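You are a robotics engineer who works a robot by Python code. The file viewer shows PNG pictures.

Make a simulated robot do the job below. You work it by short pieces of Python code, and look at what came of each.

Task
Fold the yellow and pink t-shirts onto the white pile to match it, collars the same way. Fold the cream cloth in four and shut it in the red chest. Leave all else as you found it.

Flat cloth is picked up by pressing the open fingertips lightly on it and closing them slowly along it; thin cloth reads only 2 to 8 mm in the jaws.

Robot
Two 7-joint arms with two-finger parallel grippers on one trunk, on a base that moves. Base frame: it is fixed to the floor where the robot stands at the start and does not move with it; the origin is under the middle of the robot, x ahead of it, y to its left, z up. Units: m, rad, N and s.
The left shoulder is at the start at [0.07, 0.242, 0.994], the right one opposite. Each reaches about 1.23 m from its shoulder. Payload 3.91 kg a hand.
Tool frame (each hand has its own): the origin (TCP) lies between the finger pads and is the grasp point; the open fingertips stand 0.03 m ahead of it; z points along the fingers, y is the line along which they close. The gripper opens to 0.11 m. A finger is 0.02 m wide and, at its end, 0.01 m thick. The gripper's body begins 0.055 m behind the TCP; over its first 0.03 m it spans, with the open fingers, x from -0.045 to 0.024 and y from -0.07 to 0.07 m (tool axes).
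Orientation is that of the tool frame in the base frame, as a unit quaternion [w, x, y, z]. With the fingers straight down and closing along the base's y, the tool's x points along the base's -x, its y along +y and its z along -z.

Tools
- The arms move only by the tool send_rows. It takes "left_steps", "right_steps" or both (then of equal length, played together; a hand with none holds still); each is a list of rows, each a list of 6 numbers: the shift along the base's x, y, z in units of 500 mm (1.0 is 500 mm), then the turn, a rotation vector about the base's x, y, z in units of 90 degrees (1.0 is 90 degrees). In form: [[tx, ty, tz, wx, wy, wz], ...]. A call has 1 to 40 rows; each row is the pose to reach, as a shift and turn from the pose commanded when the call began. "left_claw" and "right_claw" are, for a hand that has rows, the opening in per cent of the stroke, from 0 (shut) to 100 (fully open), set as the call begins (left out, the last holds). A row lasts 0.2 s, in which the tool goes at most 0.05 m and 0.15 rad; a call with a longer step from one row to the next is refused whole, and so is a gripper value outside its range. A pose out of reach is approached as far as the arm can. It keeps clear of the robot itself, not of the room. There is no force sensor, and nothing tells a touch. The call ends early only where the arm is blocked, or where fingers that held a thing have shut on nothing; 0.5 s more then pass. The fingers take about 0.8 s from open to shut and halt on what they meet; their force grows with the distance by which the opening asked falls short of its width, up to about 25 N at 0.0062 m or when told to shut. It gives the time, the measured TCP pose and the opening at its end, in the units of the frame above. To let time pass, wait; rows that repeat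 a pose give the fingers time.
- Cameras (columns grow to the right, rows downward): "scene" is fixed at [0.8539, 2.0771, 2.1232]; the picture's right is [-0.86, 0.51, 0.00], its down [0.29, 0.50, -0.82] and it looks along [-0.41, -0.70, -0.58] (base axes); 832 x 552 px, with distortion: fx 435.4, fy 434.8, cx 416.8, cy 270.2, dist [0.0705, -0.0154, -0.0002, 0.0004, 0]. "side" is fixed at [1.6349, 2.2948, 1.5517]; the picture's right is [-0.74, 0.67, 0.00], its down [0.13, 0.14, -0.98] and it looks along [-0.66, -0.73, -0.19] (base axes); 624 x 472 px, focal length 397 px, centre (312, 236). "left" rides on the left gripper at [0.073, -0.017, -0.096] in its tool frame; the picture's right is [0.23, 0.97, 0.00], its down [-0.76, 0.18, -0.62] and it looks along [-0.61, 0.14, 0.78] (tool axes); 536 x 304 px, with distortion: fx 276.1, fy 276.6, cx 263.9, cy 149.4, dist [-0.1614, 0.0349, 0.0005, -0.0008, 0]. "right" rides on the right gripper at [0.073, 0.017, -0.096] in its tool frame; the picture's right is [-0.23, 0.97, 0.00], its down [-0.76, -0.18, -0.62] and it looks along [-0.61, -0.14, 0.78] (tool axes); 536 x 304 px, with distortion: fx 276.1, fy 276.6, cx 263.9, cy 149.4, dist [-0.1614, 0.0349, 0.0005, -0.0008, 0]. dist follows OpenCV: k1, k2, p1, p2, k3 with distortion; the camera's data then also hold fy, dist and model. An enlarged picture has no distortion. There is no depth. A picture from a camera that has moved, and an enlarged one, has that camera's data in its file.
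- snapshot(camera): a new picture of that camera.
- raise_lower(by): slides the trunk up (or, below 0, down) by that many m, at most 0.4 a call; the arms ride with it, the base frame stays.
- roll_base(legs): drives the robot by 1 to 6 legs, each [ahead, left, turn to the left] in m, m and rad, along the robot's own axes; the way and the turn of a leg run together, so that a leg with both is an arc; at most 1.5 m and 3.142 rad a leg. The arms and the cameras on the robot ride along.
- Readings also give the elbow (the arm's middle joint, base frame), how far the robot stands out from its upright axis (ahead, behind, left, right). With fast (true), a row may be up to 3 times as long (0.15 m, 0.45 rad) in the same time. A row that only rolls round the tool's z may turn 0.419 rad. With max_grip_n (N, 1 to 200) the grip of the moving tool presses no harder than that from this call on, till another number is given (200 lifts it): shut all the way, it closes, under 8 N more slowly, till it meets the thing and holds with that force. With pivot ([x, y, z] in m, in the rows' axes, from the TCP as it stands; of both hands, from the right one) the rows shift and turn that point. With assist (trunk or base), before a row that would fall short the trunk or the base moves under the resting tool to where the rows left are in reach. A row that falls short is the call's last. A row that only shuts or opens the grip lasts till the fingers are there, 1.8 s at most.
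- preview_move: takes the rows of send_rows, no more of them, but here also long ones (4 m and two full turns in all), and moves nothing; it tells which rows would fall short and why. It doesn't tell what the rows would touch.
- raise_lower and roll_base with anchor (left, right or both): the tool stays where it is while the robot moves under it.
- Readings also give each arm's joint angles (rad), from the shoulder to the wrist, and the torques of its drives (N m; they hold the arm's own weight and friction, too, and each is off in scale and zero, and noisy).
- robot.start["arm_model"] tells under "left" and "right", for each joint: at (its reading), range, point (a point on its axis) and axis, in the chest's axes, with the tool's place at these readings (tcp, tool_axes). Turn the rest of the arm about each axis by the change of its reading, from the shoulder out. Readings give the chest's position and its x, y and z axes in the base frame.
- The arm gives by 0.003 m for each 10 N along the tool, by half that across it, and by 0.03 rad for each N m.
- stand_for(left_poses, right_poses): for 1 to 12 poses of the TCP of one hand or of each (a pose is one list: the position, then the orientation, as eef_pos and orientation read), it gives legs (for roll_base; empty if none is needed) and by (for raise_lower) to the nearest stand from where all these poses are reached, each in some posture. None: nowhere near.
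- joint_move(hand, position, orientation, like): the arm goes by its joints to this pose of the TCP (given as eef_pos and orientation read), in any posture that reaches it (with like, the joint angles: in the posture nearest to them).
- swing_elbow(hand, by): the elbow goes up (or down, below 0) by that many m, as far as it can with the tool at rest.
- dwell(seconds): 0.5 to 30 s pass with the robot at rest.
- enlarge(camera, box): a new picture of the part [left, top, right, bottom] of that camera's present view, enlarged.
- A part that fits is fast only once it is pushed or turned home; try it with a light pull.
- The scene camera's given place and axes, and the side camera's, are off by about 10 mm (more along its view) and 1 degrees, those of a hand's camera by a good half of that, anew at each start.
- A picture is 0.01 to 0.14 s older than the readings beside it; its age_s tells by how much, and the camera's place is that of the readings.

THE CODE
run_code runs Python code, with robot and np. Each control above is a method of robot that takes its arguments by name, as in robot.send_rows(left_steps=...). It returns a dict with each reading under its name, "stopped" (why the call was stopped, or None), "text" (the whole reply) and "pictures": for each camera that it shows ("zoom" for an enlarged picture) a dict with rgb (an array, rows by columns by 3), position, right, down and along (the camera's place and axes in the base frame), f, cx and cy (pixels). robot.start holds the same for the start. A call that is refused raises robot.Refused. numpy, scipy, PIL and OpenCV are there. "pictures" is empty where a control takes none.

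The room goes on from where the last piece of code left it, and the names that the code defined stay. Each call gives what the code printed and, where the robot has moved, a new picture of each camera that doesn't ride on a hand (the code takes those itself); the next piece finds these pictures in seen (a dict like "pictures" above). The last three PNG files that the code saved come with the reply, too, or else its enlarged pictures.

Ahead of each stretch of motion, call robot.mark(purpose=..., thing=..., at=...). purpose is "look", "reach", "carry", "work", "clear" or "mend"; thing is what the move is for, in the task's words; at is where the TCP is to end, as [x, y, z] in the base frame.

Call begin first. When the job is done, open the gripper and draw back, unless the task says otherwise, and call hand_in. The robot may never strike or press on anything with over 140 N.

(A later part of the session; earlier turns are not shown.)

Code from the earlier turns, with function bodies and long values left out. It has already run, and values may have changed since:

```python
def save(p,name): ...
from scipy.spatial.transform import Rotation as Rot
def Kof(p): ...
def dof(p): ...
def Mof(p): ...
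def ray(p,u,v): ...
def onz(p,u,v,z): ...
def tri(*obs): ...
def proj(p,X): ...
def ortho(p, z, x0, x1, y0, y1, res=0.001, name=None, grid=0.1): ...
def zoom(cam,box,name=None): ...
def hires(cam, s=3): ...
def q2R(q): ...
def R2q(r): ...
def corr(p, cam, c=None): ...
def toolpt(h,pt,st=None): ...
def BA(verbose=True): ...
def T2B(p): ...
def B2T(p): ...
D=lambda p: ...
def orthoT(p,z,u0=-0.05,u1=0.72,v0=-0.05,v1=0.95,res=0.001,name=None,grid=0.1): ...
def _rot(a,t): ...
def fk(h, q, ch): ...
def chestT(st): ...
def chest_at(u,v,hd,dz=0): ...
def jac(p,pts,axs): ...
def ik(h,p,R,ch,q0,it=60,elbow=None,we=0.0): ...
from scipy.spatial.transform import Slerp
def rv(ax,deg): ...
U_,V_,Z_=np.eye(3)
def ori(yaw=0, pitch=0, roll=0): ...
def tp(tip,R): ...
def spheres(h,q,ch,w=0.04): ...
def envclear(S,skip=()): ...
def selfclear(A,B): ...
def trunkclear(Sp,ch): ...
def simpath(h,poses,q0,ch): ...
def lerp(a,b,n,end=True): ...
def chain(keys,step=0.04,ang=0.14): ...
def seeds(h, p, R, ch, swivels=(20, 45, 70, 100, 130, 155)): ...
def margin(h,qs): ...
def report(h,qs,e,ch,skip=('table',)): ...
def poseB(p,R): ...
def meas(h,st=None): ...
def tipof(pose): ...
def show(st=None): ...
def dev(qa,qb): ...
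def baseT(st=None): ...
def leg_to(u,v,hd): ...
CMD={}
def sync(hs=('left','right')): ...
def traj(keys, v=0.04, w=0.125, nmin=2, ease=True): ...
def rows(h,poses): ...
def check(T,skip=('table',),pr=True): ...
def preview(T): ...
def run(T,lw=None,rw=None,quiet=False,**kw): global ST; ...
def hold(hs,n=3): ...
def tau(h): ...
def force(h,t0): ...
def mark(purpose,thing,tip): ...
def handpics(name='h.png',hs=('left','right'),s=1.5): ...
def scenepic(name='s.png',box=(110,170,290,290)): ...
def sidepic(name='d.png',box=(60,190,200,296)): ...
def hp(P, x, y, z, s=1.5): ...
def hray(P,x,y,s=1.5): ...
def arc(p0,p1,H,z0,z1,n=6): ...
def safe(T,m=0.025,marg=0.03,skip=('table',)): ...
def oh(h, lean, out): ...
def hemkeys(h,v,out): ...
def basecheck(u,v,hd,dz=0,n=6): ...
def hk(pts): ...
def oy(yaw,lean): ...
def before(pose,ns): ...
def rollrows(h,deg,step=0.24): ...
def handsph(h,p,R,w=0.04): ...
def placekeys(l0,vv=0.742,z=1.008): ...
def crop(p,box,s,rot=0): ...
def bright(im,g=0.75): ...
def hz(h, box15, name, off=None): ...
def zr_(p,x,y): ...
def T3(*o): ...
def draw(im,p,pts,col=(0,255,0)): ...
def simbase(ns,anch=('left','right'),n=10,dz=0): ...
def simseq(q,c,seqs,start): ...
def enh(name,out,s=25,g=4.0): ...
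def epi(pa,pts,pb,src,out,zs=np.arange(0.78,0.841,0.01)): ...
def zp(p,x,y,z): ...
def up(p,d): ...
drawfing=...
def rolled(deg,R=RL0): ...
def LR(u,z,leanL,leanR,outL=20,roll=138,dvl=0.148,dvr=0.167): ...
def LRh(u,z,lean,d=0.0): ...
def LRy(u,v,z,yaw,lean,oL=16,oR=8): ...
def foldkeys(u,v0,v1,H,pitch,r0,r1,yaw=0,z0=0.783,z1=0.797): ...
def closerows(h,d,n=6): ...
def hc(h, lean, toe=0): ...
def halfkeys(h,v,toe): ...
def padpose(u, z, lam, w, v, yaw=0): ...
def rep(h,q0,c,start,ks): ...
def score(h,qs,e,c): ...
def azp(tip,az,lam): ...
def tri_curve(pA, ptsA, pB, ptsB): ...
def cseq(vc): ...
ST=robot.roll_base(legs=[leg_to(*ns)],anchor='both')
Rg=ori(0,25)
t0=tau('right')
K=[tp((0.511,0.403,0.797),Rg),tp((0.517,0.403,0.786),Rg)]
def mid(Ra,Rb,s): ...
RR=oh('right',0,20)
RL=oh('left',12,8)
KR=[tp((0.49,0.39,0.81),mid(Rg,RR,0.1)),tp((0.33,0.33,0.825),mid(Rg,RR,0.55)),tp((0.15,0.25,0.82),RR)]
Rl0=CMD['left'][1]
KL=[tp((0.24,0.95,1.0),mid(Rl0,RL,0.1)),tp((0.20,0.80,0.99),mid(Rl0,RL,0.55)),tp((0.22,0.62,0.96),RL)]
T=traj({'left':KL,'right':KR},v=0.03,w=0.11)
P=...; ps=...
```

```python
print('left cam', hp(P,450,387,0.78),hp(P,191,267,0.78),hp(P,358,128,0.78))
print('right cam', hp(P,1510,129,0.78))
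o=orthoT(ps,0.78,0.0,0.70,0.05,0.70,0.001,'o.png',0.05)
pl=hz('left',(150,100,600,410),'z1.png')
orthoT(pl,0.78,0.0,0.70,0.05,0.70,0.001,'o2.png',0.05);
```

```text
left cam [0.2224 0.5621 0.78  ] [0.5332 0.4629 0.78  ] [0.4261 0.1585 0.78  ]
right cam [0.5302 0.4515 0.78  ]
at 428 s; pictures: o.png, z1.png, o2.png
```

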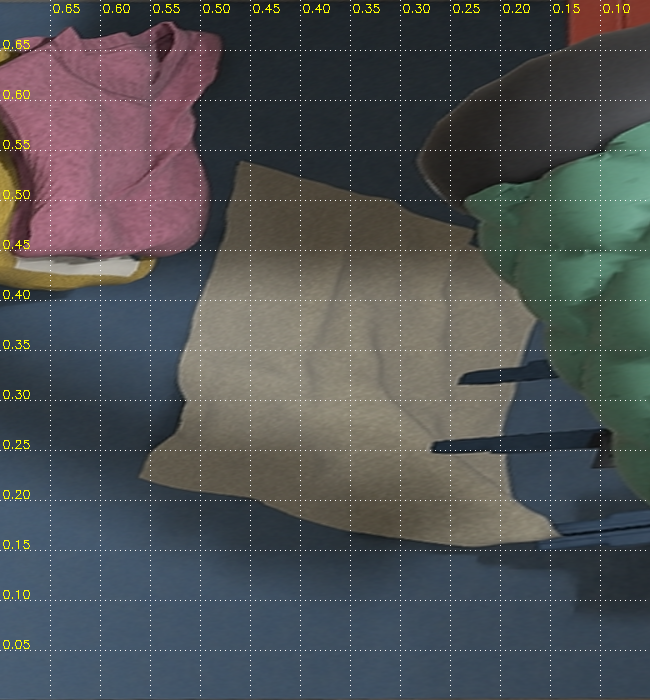

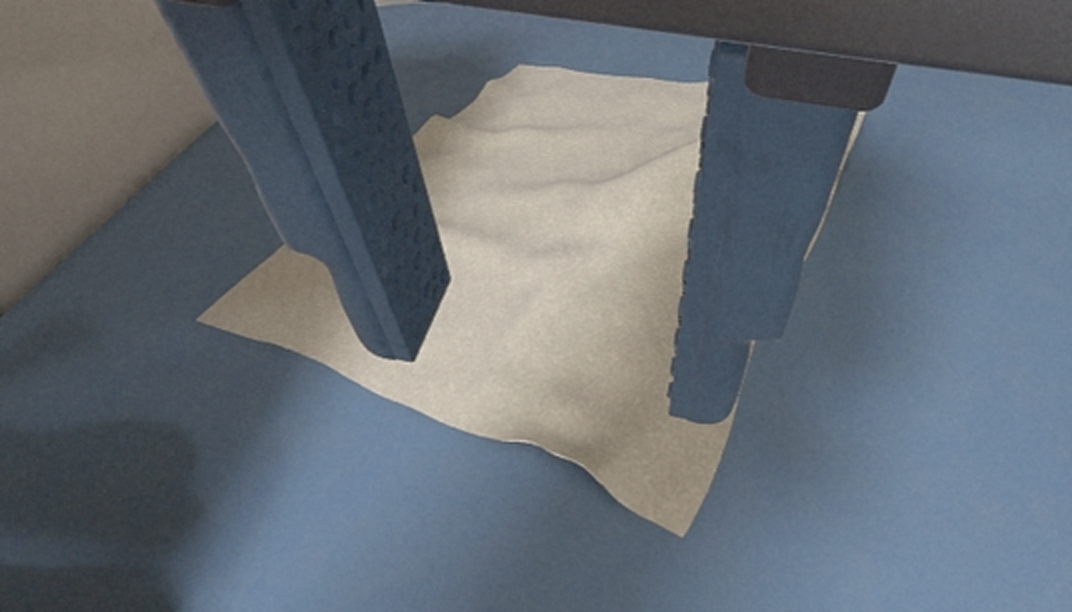

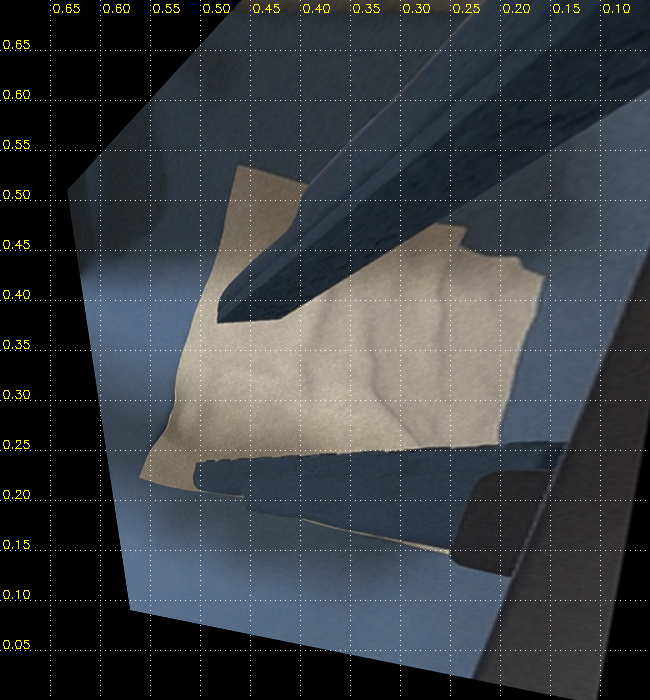

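```python
ang=-17.0
a_=rv(Z_,ang)@U_; b_=rv(Z_,ang)@V_
NL=np.array([0.2224,0.5621,0.0])
RLp=rv(Z_,ang)@oh('left',0,4)
pL=NL+0.020*a_-0.013*b_
def z_(p,z): return np.array([p[0],p[1],z])
def seq1(vc,uf,lend=-15):
    hw=0.148
    L=[tp(z_(pL,0.83),RLp),tp(z_(pL,0.784),RLp),tp((0.12,vc+hw,0.81),oh('left',10,4)),tp((uf-0.31,vc+hw,0.81),oh('left',20,4)),tp((uf-0.17,vc+hw,0.94),oh('left',5,4)),tp((uf-0.03,vc+hw,0.795),oh('left',lend,4)),tp((uf,vc+hw,0.85),oh('left',lend,4))]
    R=[CMD['right'],CMD['right'],tp((0.11,vc-hw,0.81),oh('right',10,15)),tp((uf-0.32,vc-hw,0.81),oh('right',20,15)),tp((uf-0.17,vc-hw,0.94),oh('right',5,15)),tp((uf-0.015,vc-hw,0.795),oh('right',lend,15)),tp((uf,vc-hw,0.85),oh('right',lend,15))]
    return {'left':L,'right':R}
def seq2(vc,uf):
    v0=vc-0.14; v1=vc+0.14
    L=[tp((uf-0.02,vc,0.88),ori(-45,5,0)),tp((uf-0.02,v0,0.83),ori(0,0,0)),tp((uf-0.02,v0,0.785),ori(0,0,0))]+foldkeys(uf-0.02,v0,v1,0.13,0,0,-45)
    R=[tp((uf-0.15,v0-0.05,0.88),ori(45,20,0)),tp((uf-0.15,v0,0.83),ori(0,30,0)),tp((uf-0.15,v0,0.785),ori(0,30,0))]+foldkeys(uf-0.15,v0,v1,0.13,30,0,-45)
    return {'left':L,'right':R}
c=chestT(ST); q0={h:np.array(ST[h+'_joint angles']) for h in('left','right')}
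for vc,uf in [(0.45,0.25),(0.52,0.25),(0.56,0.25),(0.52,0.28)]:
    print(vc,uf)
    S=seq1(vc,uf); q1=simseq(q0,c,S,CMD)
    S2=seq2(vc,uf); q2=simseq(q1,c,S2,{h:S[h][-1] for h in S})
```

```text
0.45 0.25
   left err 0.000 marg 0.40 j6 shelf 0.018 pile 0.067 trunk 0.17 elbow v 0.97..1.13 z 1.12..1.26 q [ 1.13  0.35 -1.57  1.44  1.44 -1.31 -0.07]
   right err 0.000 marg 0.45 j6 rwall 0.112 shelf 0.185 trunk 0.26 elbow v 0.18..0.28 z 1.18..1.30 q [ 1.1   0.64 -1.39  1.07  1.56 -1.55 -1.56]
   apart 0.226
   left err 0.062 marg 0.02 j2 shelf 0.018 bottles 0.065 trunk 0.12 elbow v 0.76..1.23 z 1.07..1.19 q [ 0.81  0.53 -1.41  1.65  0.91 -0.6   1.54]
   right err 0.000 marg 0.30 j6 rwall 0.128 brown 0.183 trunk 0.21 elbow v 0.19..0.33 z 1.03..1.24 q [ 0.63  0.64 -1.52  2.   -0.2  -1.71  0.76]
   apart 0.038
0.52 0.25
   left err 0.000 marg 0.36 j6 shelf 0.018 pile 0.059 trunk 0.14 elbow v 1.03..1.17 z 1.11..1.26 q [ 1.13  0.48 -1.6   1.57  1.44 -1.29 -0.07]
   right err 0.000 marg 0.48 j6 rwall 0.112 shelf 0.120 trunk 0.25 elbow v 0.19..0.28 z 1.17..1.29 q [ 1.09  0.64 -1.41  1.2   1.55 -1.53 -1.43]
   apart 0.226
   left err 0.000 marg 0.24 j2 shelf 0.018 bottles 0.053 trunk 0.14 elbow v 0.85..1.30 z 1.08..1.19 q [ 0.76  0.65 -1.39  1.75  0.93 -0.58  1.49]
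   right err 0.000 marg 0.19 j6 shelf 0.120 brown 0.120 trunk 0.19 elbow v 0.19..0.37 z 1.01..1.24 q [ 0.64  0.53 -1.57  1.98 -0.21 -1.81  0.79]
   apart 0.038
0.56 0.25
   left err 0.000 marg 0.34 j6 shelf 0.018 pile 0.059 trunk 0.12 elbow v 1.03..1.20 z 1.10..1.26 q [ 1.13  0.55 -1.62  1.64  1.44 -1.27 -0.07]
   right err 0.000 marg 0.45 j4 shelf 0.084 rwall 0.112 trunk 0.25 elbow v 0.19..0.29 z 1.17..1.28 q [ 1.09  0.63 -1.42  1.27  1.55 -1.52 -1.35]
   apart 0.226
   left err 0.000 marg 0.34 j2 shelf 0.018 bottles 0.045 trunk 0.16 elbow v 0.90..1.33 z 1.09..1.19 q [ 0.74  0.72 -1.38  1.8   0.95 -0.56  1.47]
   right err 0.000 marg 0.14 j6 shelf 0.084 brown 0.087 trunk 0.17 elbow v 0.19..0.40 z 1.00..1.23 q [ 0.65  0.47 -1.6   1.97 -0.21 -1.87  0.81]
   apart 0.038
0.52 0.28
   left err 0.000 marg 0.40 j6 shelf -0.011 pile 0.033 trunk 0.17 elbow v 1.03..1.17 z 1.12..1.26 q [ 1.15  0.47 -1.6   1.51  1.47 -1.29 -0.12]
   right err 0.000 marg 0.47 j6 shelf 0.111 rwall 0.112 trunk 0.25 elbow v 0.19..0.30 z 1.17..1.27 q [ 1.11  0.58 -1.42  1.11  1.56 -1.54 -1.46]
   apart 0.226
   left err 0.000 marg 0.22 j2 shelf -0.011 pile 0.033 trunk 0.15 elbow v 0.84..1.29 z 1.09..1.20 q [ 0.8   0.65 -1.4   1.7   1.02 -0.56  1.42]
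   right err 0.000 marg 0.21 j6 shelf 0.111 brown 0.113 trunk 0.19 elbow v 0.20..0.37 z 1.02..1.23 q [ 0.68  0.51 -1.58  1.93 -0.17 -1.79  0.8 ]
   apart 0.038
at 428 s; pictures: none, as the robot has not moved
```

```python
T=traj({'left':[tp(z_(pL,0.822),RLp)]},v=0.03,w=0.1)
if safe(T,m=0.02):
    mark('reach','cream cloth',z_(pL,0.784))
    r=run(T,lw=0.032)
    P=handpics('h.png',['left','right'])
    drawfing(P,{'left':tp(z_(pL,0.784),RLp)},{'left':0.032},'h.png')
    tl0=tau('left')
```

```text
left 8 rows err 0.000 marg 0.64 j2 shelf 0.063 pile 0.130 trunk 0.22 elbow v 1.04..1.13 z 1.20..1.25 q [ 1.19  0.24 -1.72  1.43  1.23 -1.22 -0.19] handtable 0.086
arms apart 0.243 at row 7
t 433.9 stopped None
  left tip [0.2371 0.5441 0.8218] z [-0.02 -0.07 -1.  ] w 0.032 elbow [0.25 1.04 1.2 ] q [1.189, 0.246, -1.719, 1.436, 1.223, -1.22, -0.178]
  right tip [0.1493 0.2498 0.8212] z [ 0.    0.35 -0.94] w 0.0016 elbow [-0.33  0.22  1.21] q [0.977, 0.925, -1.349, 1.333, 1.651, -1.25, -1.691]
   dev left [-0.7  0.2 -0.2] mm 0.005 rad w 0.032
at 434 s; pictures: scene, side, h.png
```

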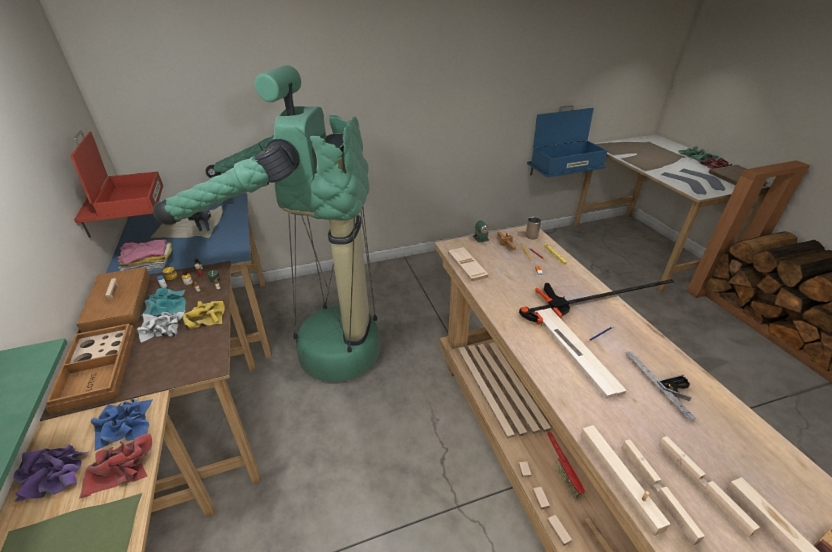

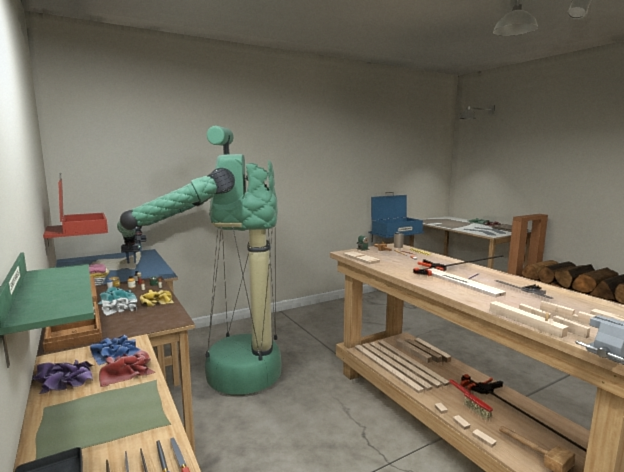

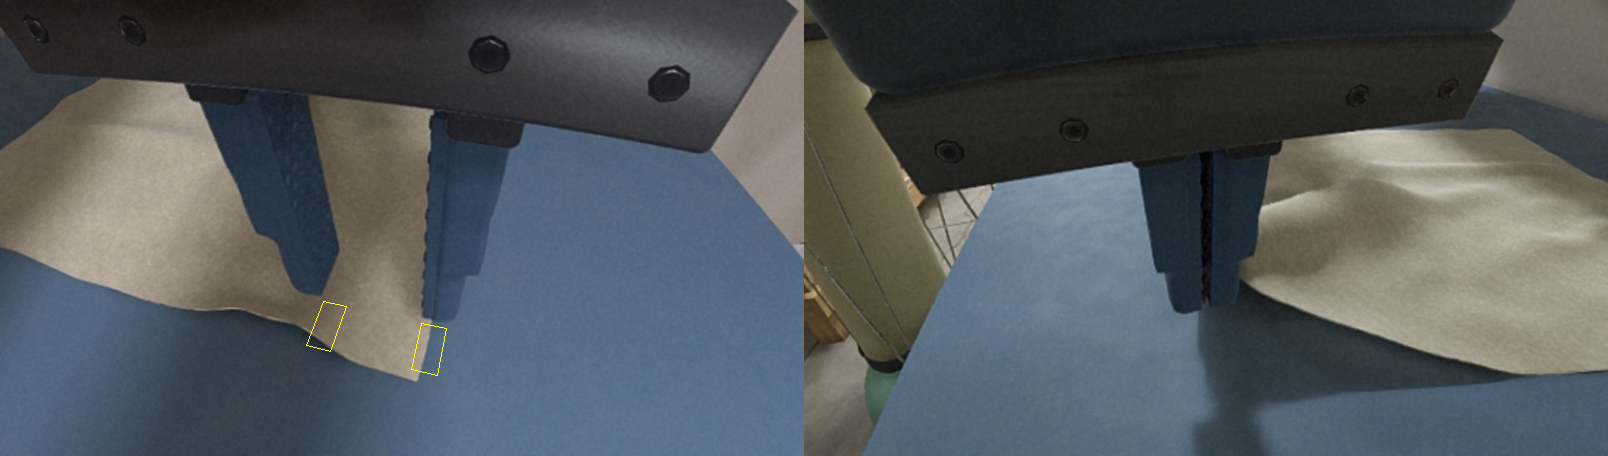

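```python
pL2=pL+0.0015*a_-0.001*b_
T=traj({'left':[tp(z_(pL2,0.7828),RLp)]},v=0.015,nmin=4)
r=run(T,quiet=True); print(force('left',tl0))
T={'left':closerows('left',0.006*a_)}
r=run(T,lw=0.0); print(force('left',tl0))
pl=hz('left',(250,200,520,380),'z1.png')
```

```text
dev left [-0.3 -0.4  0.1] mm 0.005 rad w 0.032
[ 1.7638 -2.7667 -1.1012]
t 440.5 stopped None
  left tip [0.2442 0.5407 0.783 ] z [-0.02 -0.07 -1.  ] w 0.0 elbow [0.24 1.03 1.18] q [1.147, 0.222, -1.723, 1.358, 1.206, -1.185, -0.218]
  right tip [0.1494 0.2495 0.821 ] z [ 0.    0.35 -0.94] w 0.0016 elbow [-0.33  0.22  1.21] q [0.977, 0.925, -1.349, 1.333, 1.651, -1.25, -1.691]
   dev left [-0.5  0.   0.2] mm 0.005 rad w 0.0
[ 1.919  -1.3839 -0.127 ]
at 441 s; pictures: scene, side, z1.png
```

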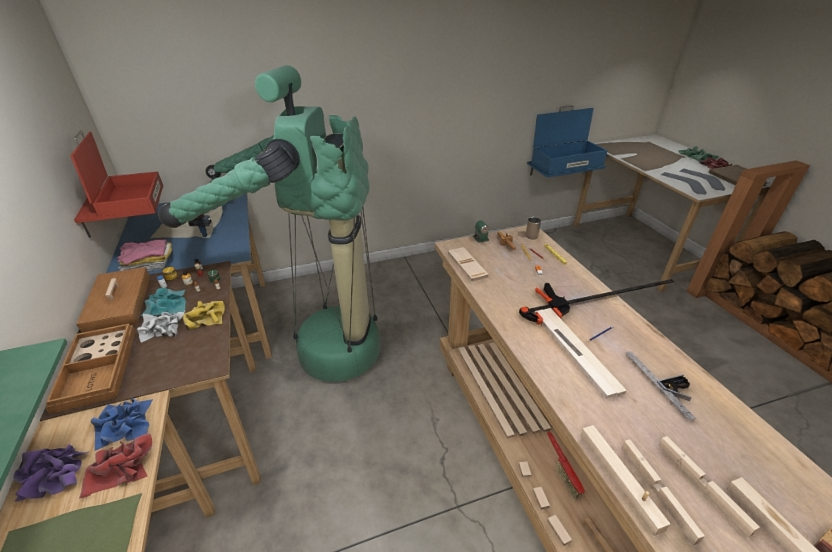

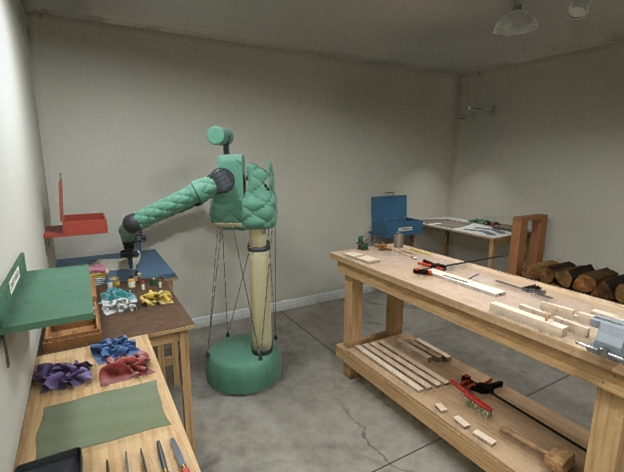

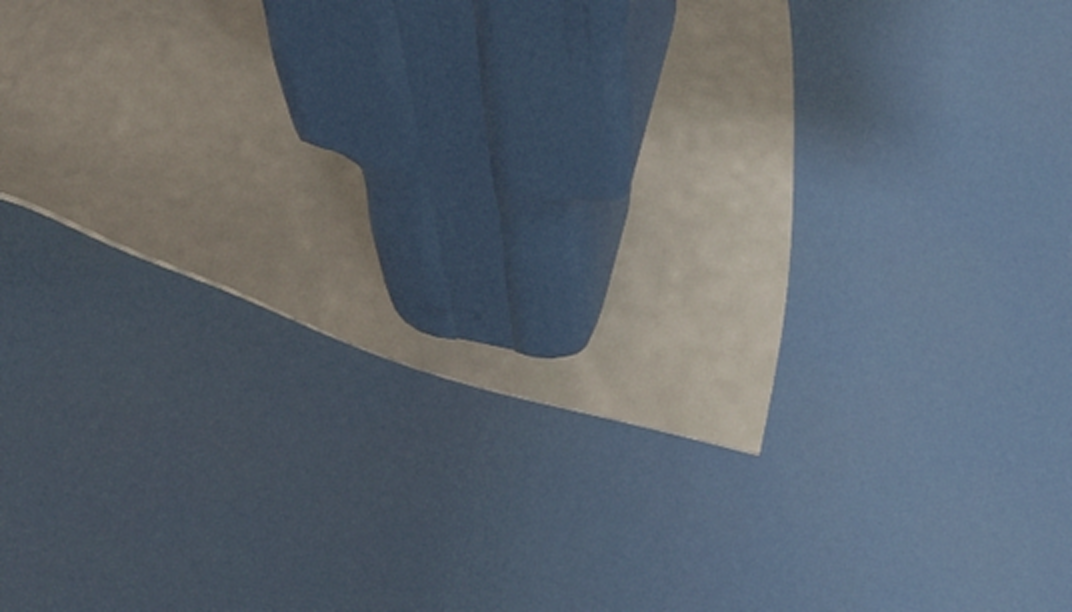

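```python
mark('mend','cream cloth',z_(pL2,0.780))
T=traj({'left':[tp(z_(pL2+0.003*a_,0.787),RLp),tp(z_(pL2,0.787),RLp)]},v=0.01,nmin=4)
r=run(T,lw=0.032,quiet=True)
P=handpics('h.png',['left','right'])
print(hp(P,420,340,0.779))
T=traj({'left':[tp(z_(pL2,0.7800),RLp)]},v=0.015,nmin=3)
r=run(T,quiet=True); print(force('left',tl0))
pl=hz('left',(250,200,520,380),'z1.png')
```

```text
dev left [-0.7 -0.5 -0. ] mm 0.005 rad w 0.032
[0.2245 0.5597 0.779 ]
   dev left [-0.7 -0.6  1.8] mm 0.005 rad w 0.032
[0.8087 0.5599 6.1435]
at 443 s; pictures: scene, side, h.png, z1.png
```

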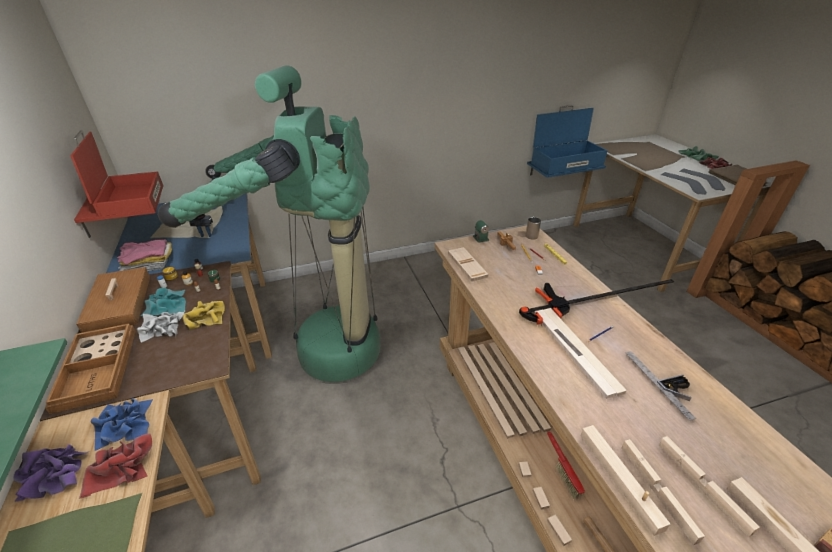

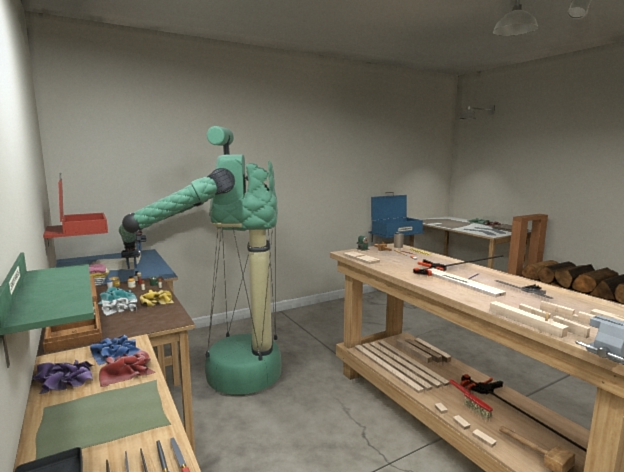

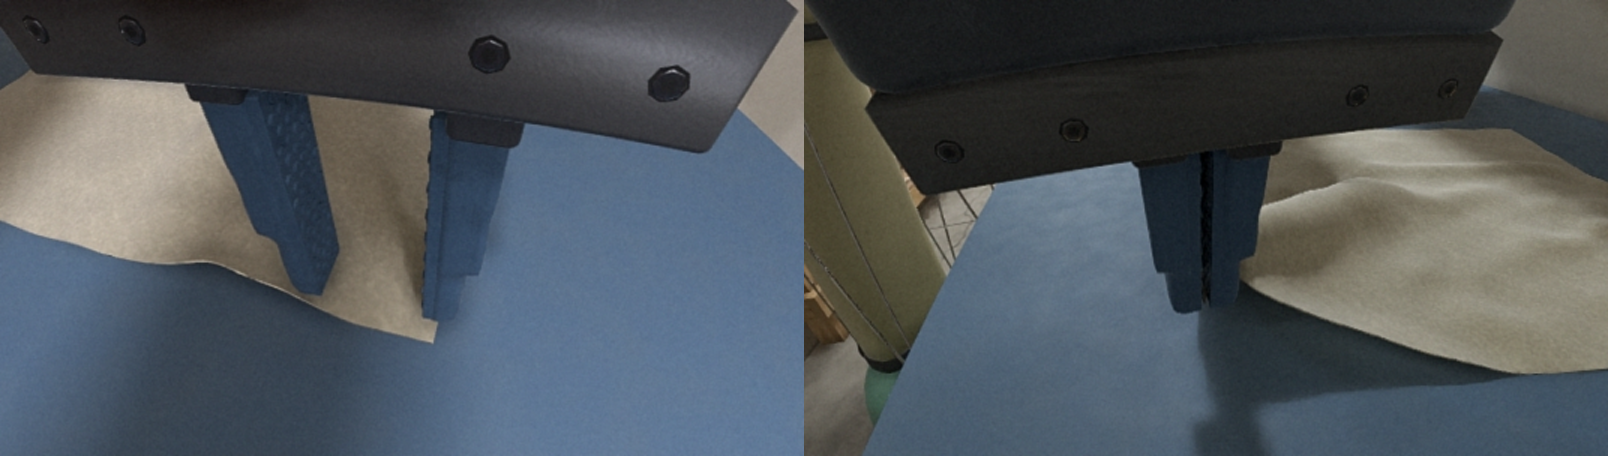

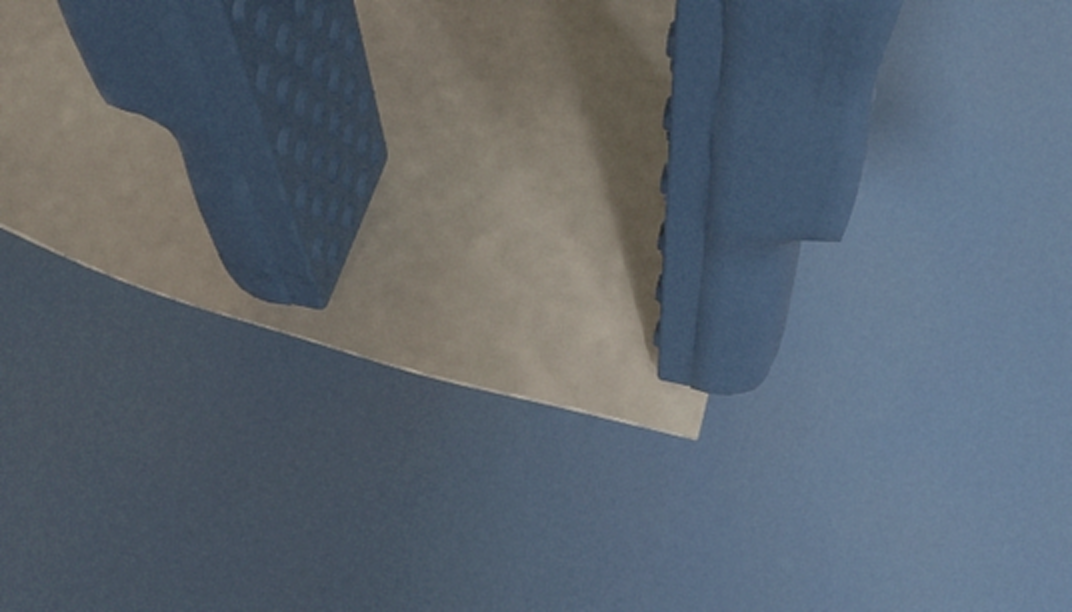

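```python
mark('reach','cream cloth',z_(pL2,0.780))
T={'left':closerows('left',0.006*a_)}
r=run(T,lw=0.0); print(force('left',tl0))
pl=hz('left',(250,200,520,380),'z1.png')
```

```text
t 444.5 stopped None
  left tip [0.2439 0.5397 0.7818] z [-0.02 -0.06 -1.  ] w 0.0 elbow [0.24 1.03 1.18] q [1.152, 0.216, -1.731, 1.353, 1.216, -1.182, -0.22]
  right tip [0.1493 0.2499 0.8208] z [ 0.    0.35 -0.94] w 0.0016 elbow [-0.33  0.22  1.21] q [0.977, 0.925, -1.349, 1.333, 1.651, -1.25, -1.689]
   dev left [-0.7 -1.   1.8] mm 0.006 rad w 0.0
[-0.0252  0.7153  5.4708]
at 445 s; pictures: scene, side, z1.png
```

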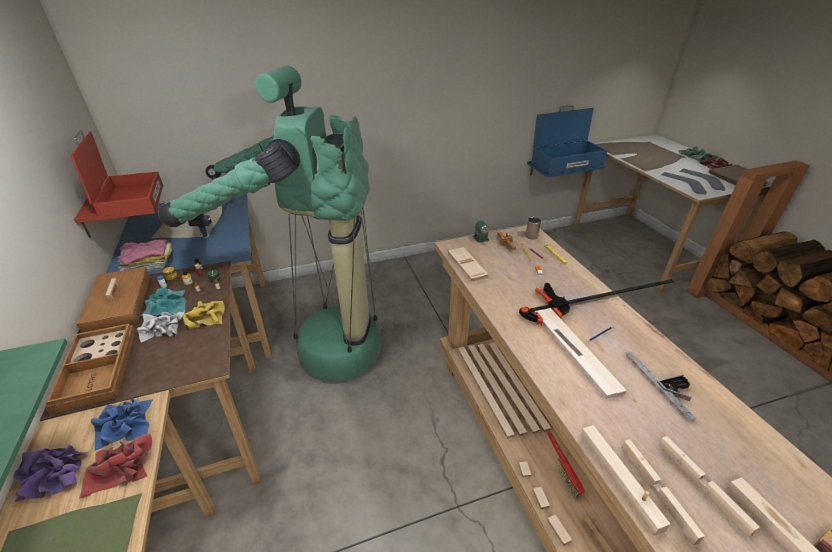

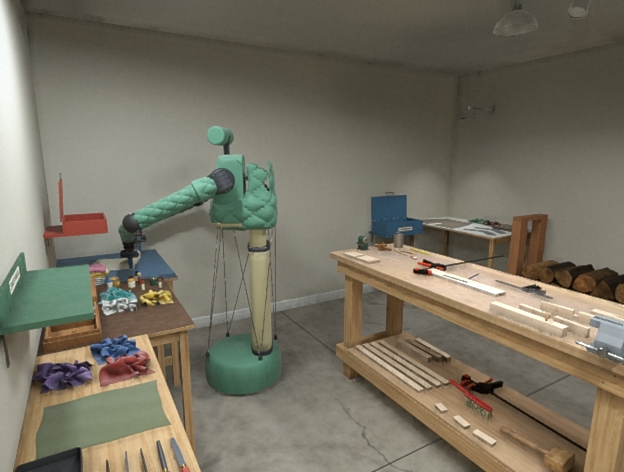

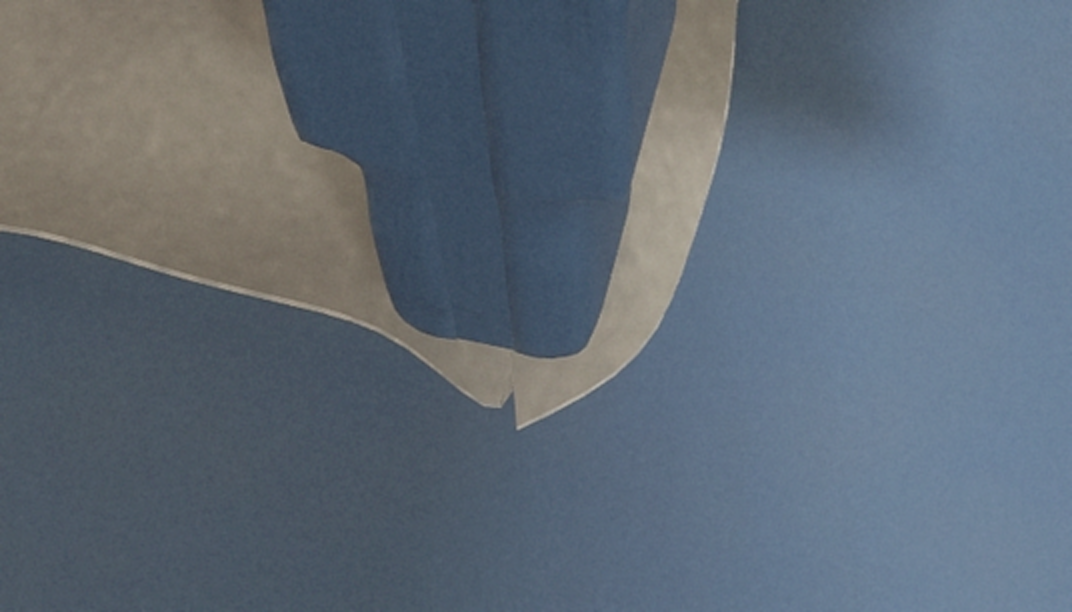

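```python
mark('mend','cream cloth',z_(pL2+0.008*a_,0.80))
T=traj({'left':[tp(z_(pL2+0.006*a_,0.790),RLp)]},v=0.01,nmin=2)
r=run(T,quiet=True)
T=traj({'left':[tp(z_(pL2+0.010*a_,0.803),rv(Z_,ang)@oh('left',0,0))]},v=0.01,nmin=3)
r=run(T,lw=0.05,quiet=True)
P=handpics('h.png',['left','right'])
pl=hz('left',(130,200,520,420),'z1.png')
pss=scenepic('s.png',(180,215,230,248))
```

```text
dev left [-0.7 -0.5 -0.1] mm 0.005 rad w 0.0
   dev left [-0.7 -0.  -0.1] mm 0.005 rad w 0.0504
at 447 s; pictures: scene, side, h.png, z1.png, s.png
```

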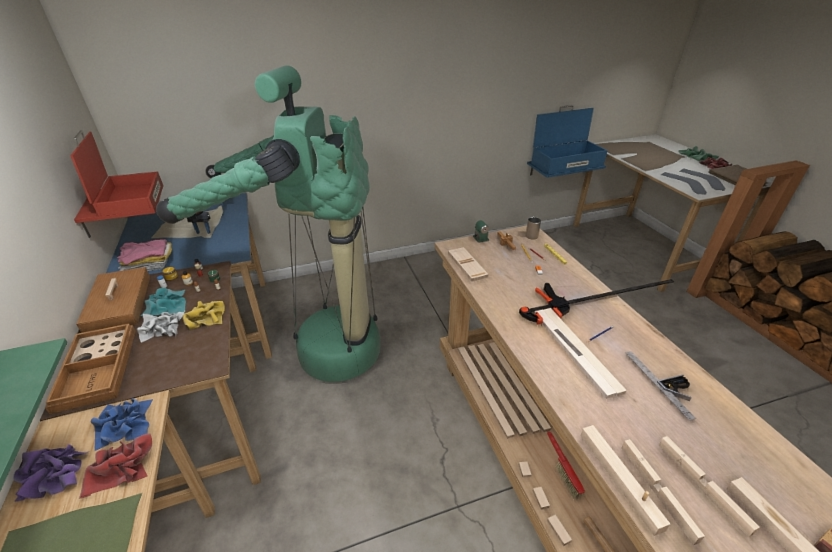

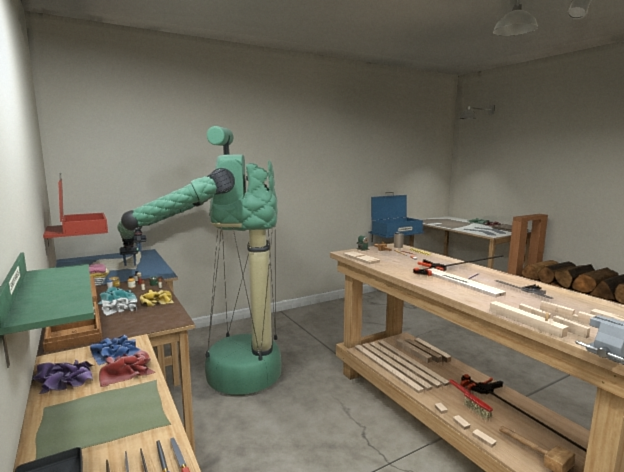

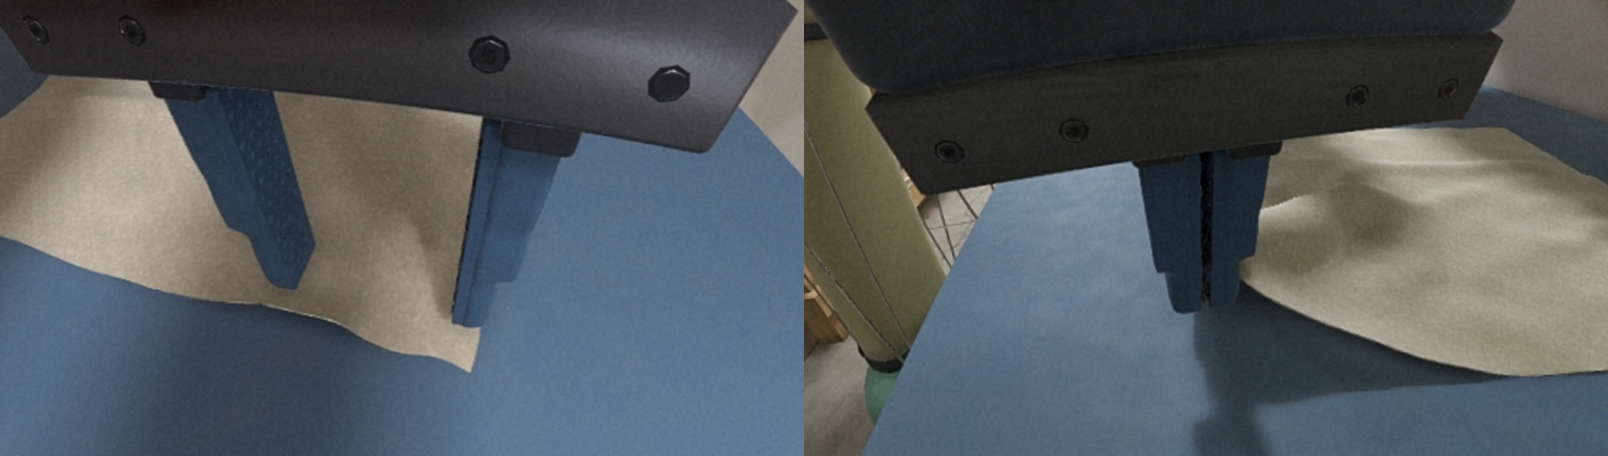

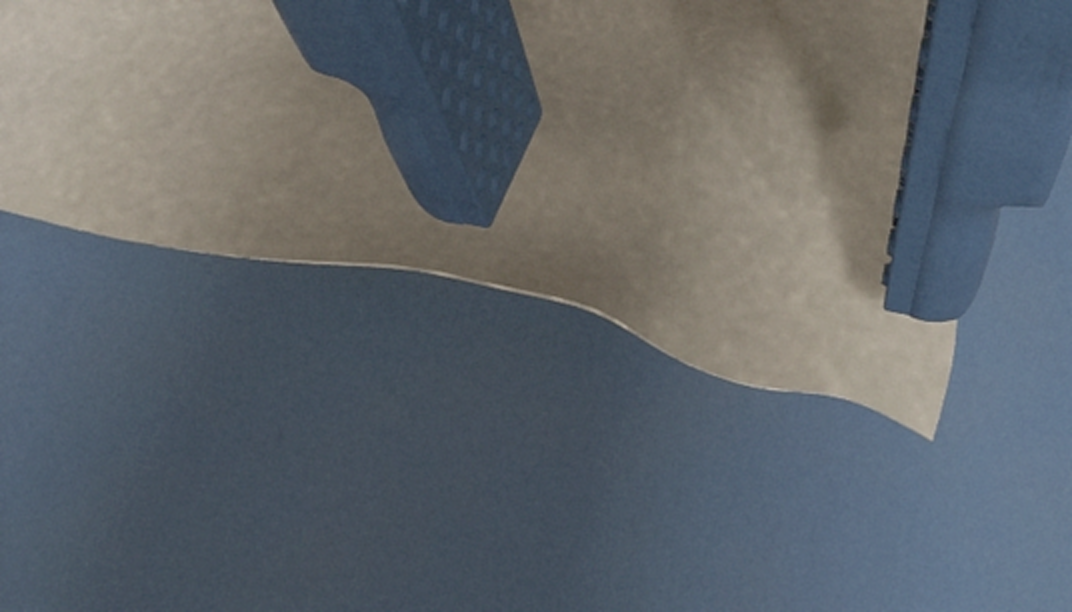

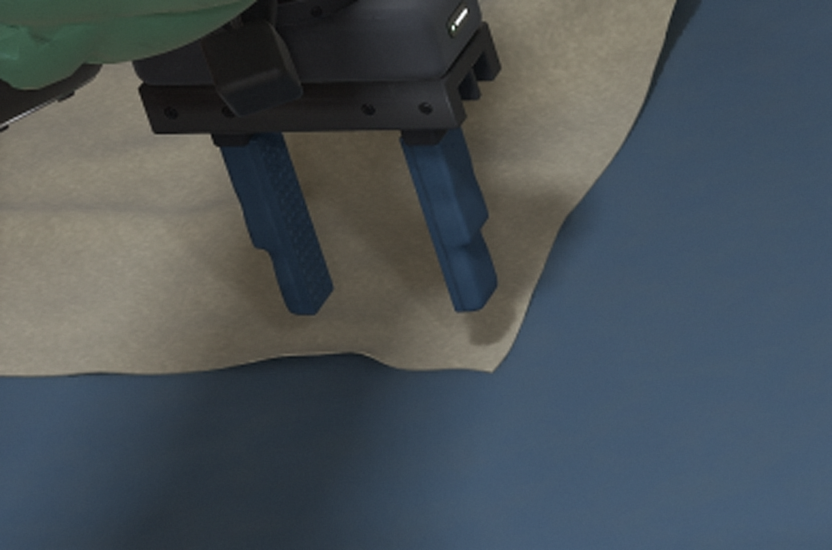

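```python
NL=z_(zp(pl,933,440,0.779),0); e2=z_(zp(pl,0,212,0.779),0); print(NL,e2,np.degrees(np.arctan2(*(e2-NL)[1::-1])))
ang=-19.0; a_=rv(Z_,ang)@U_; b_=rv(Z_,ang)@V_
RLp=rv(Z_,ang)@oh('left',0,0)
pL3=NL+(0.006+0.025)*a_-0.016*b_
print(pL3)
drawfing(P,{'left':tp(z_(pL3,0.781),RLp)},{'left':0.05},'h.png')
T=traj({'left':[tp(z_(pL3,0.788),RLp),tp(z_(pL3,0.7800),RLp)]},v=0.012,nmin=4)
r=run(T,quiet=True); print(force('left',tl0))
pl=hz('left',(200,200,520,380),'z1.png')
```

```text
[0.2168 0.5633 0.    ] [0.3554 0.5184 0.    ] -17.937674691999373
[0.2409 0.5381 0.    ]
   dev left [-0.5 -0.3  1.3] mm 0.004 rad w 0.0504
[0.7583 0.0847 5.58  ]
at 448 s; pictures: scene, side, h.png, z1.png
```

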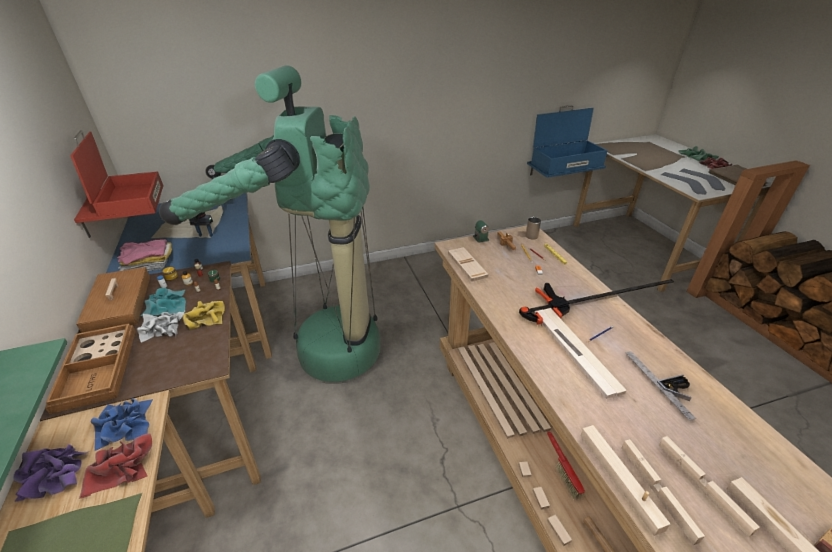

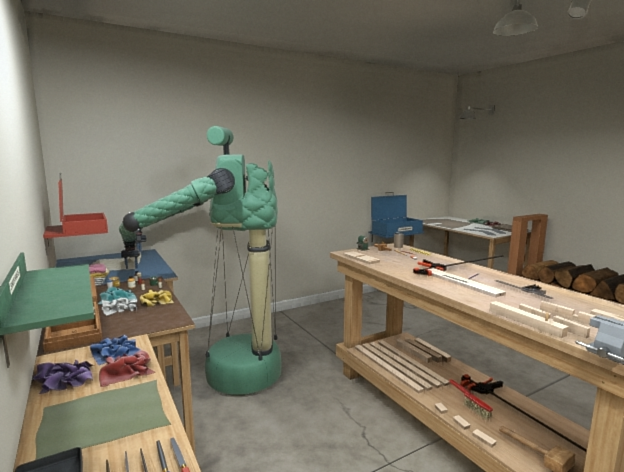

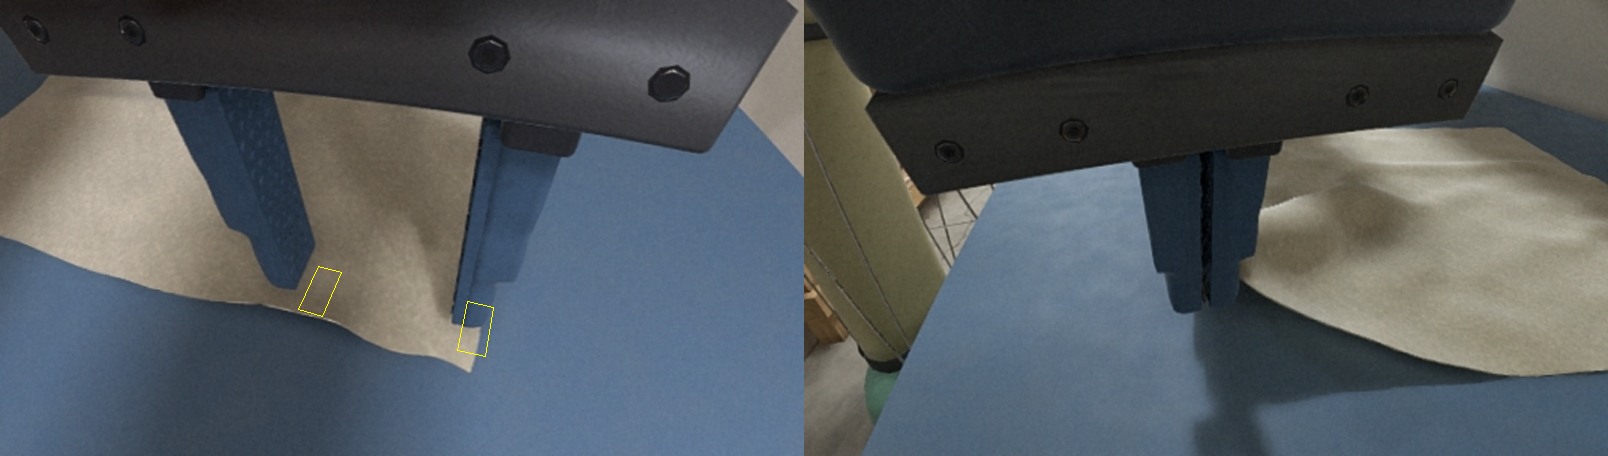

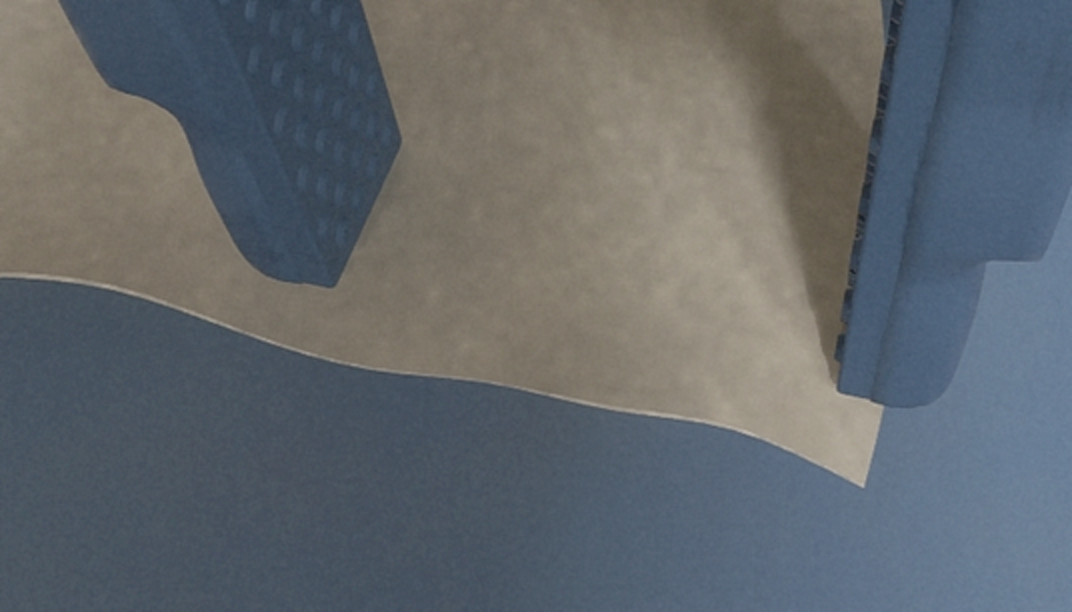

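```python
mark('reach','cream cloth',z_(pL3,0.780))
p,R=CMD['left']
r=run({'left':[(p+0.002*a_+0.0003*Z_,R)]},lw=0.040,quiet=True)
r=run({'left':[(p+0.004*a_+0.0005*Z_,R)]},lw=0.030,quiet=True)
print(force('left',tl0))
pl=hz('left',(200,200,520,380),'z1.png')
```

```text
dev left [-0.3 -0.6  1. ] mm 0.002 rad w 0.0394
   dev left [-0.3 -0.7  0.8] mm 0.002 rad w 0.0295
[ 0.6692 -1.3581  1.6752]
at 450 s; pictures: scene, side, z1.png
```

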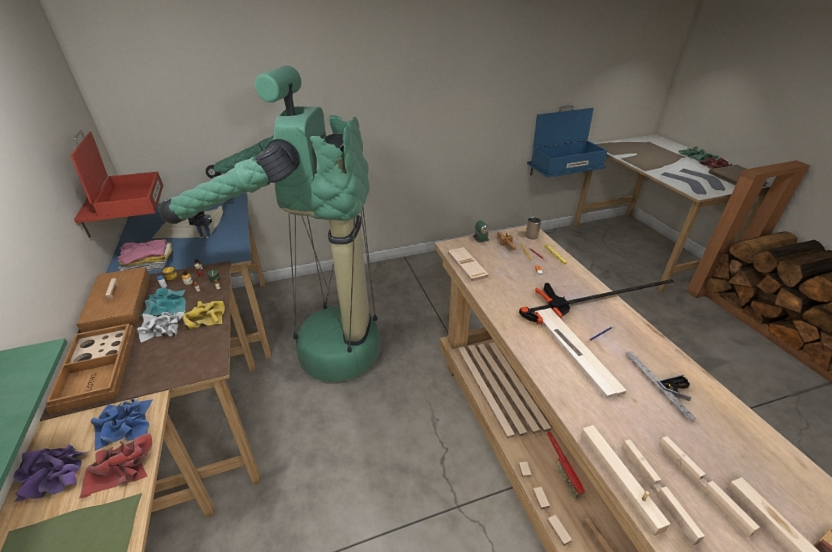

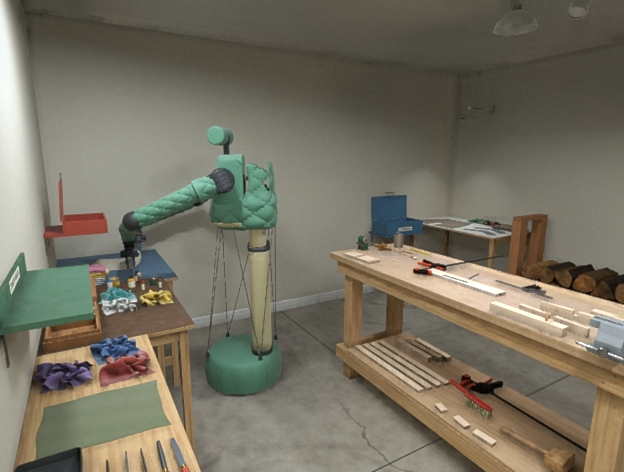

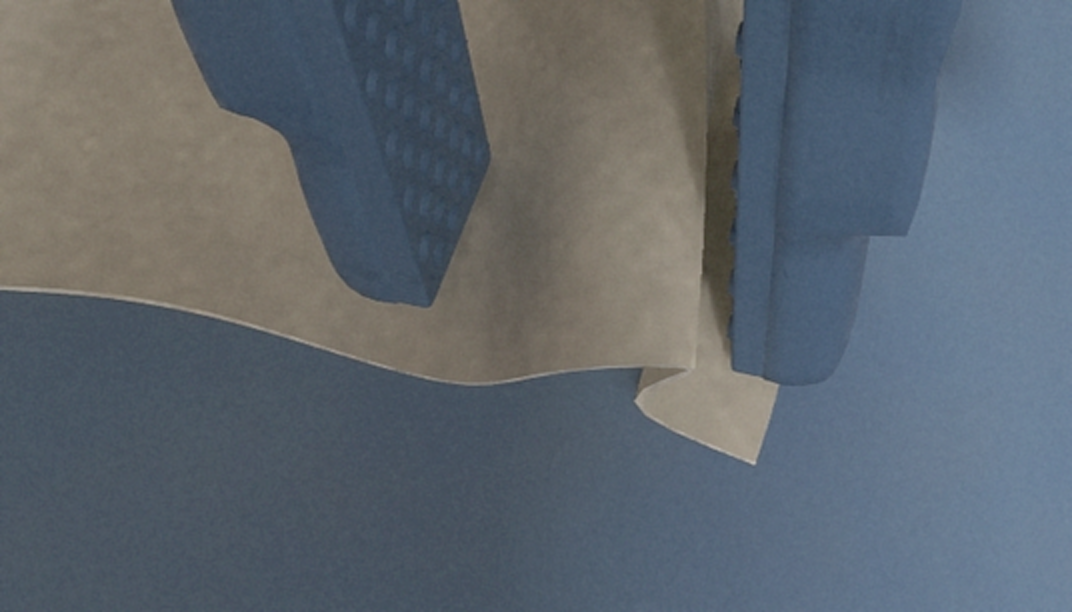

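```python
p,R=CMD['left']
r=run({'left':[(p+0.001*a_,R)]},lw=0.018,quiet=True)
r=run({'left':[(p+0.002*a_,R)]*4},lw=0.0)
print(force('left',tl0))
pl=hz('left',(200,200,520,380),'z1.png')
```

```text
dev left [-0.4 -0.8  0.8] mm 0.005 rad w 0.018
t 451.9 stopped None
  left tip [0.2462 0.5355 0.7814] z [-0.  0. -1.] w 0.0025 elbow [0.24 1.01 1.18] q [1.169, 0.18, -1.754, 1.314, 1.225, -1.232, -0.253]
  right tip [0.1492 0.2497 0.8207] z [ 0.    0.35 -0.94] w 0.0016 elbow [-0.33  0.22  1.21] q [0.977, 0.925, -1.349, 1.333, 1.651, -1.25, -1.689]
   dev left [-0.4 -0.7  0.9] mm 0.002 rad w 0.0025
[ 1.2279 -1.2668  1.9167]
at 452 s; pictures: scene, side, z1.png
```

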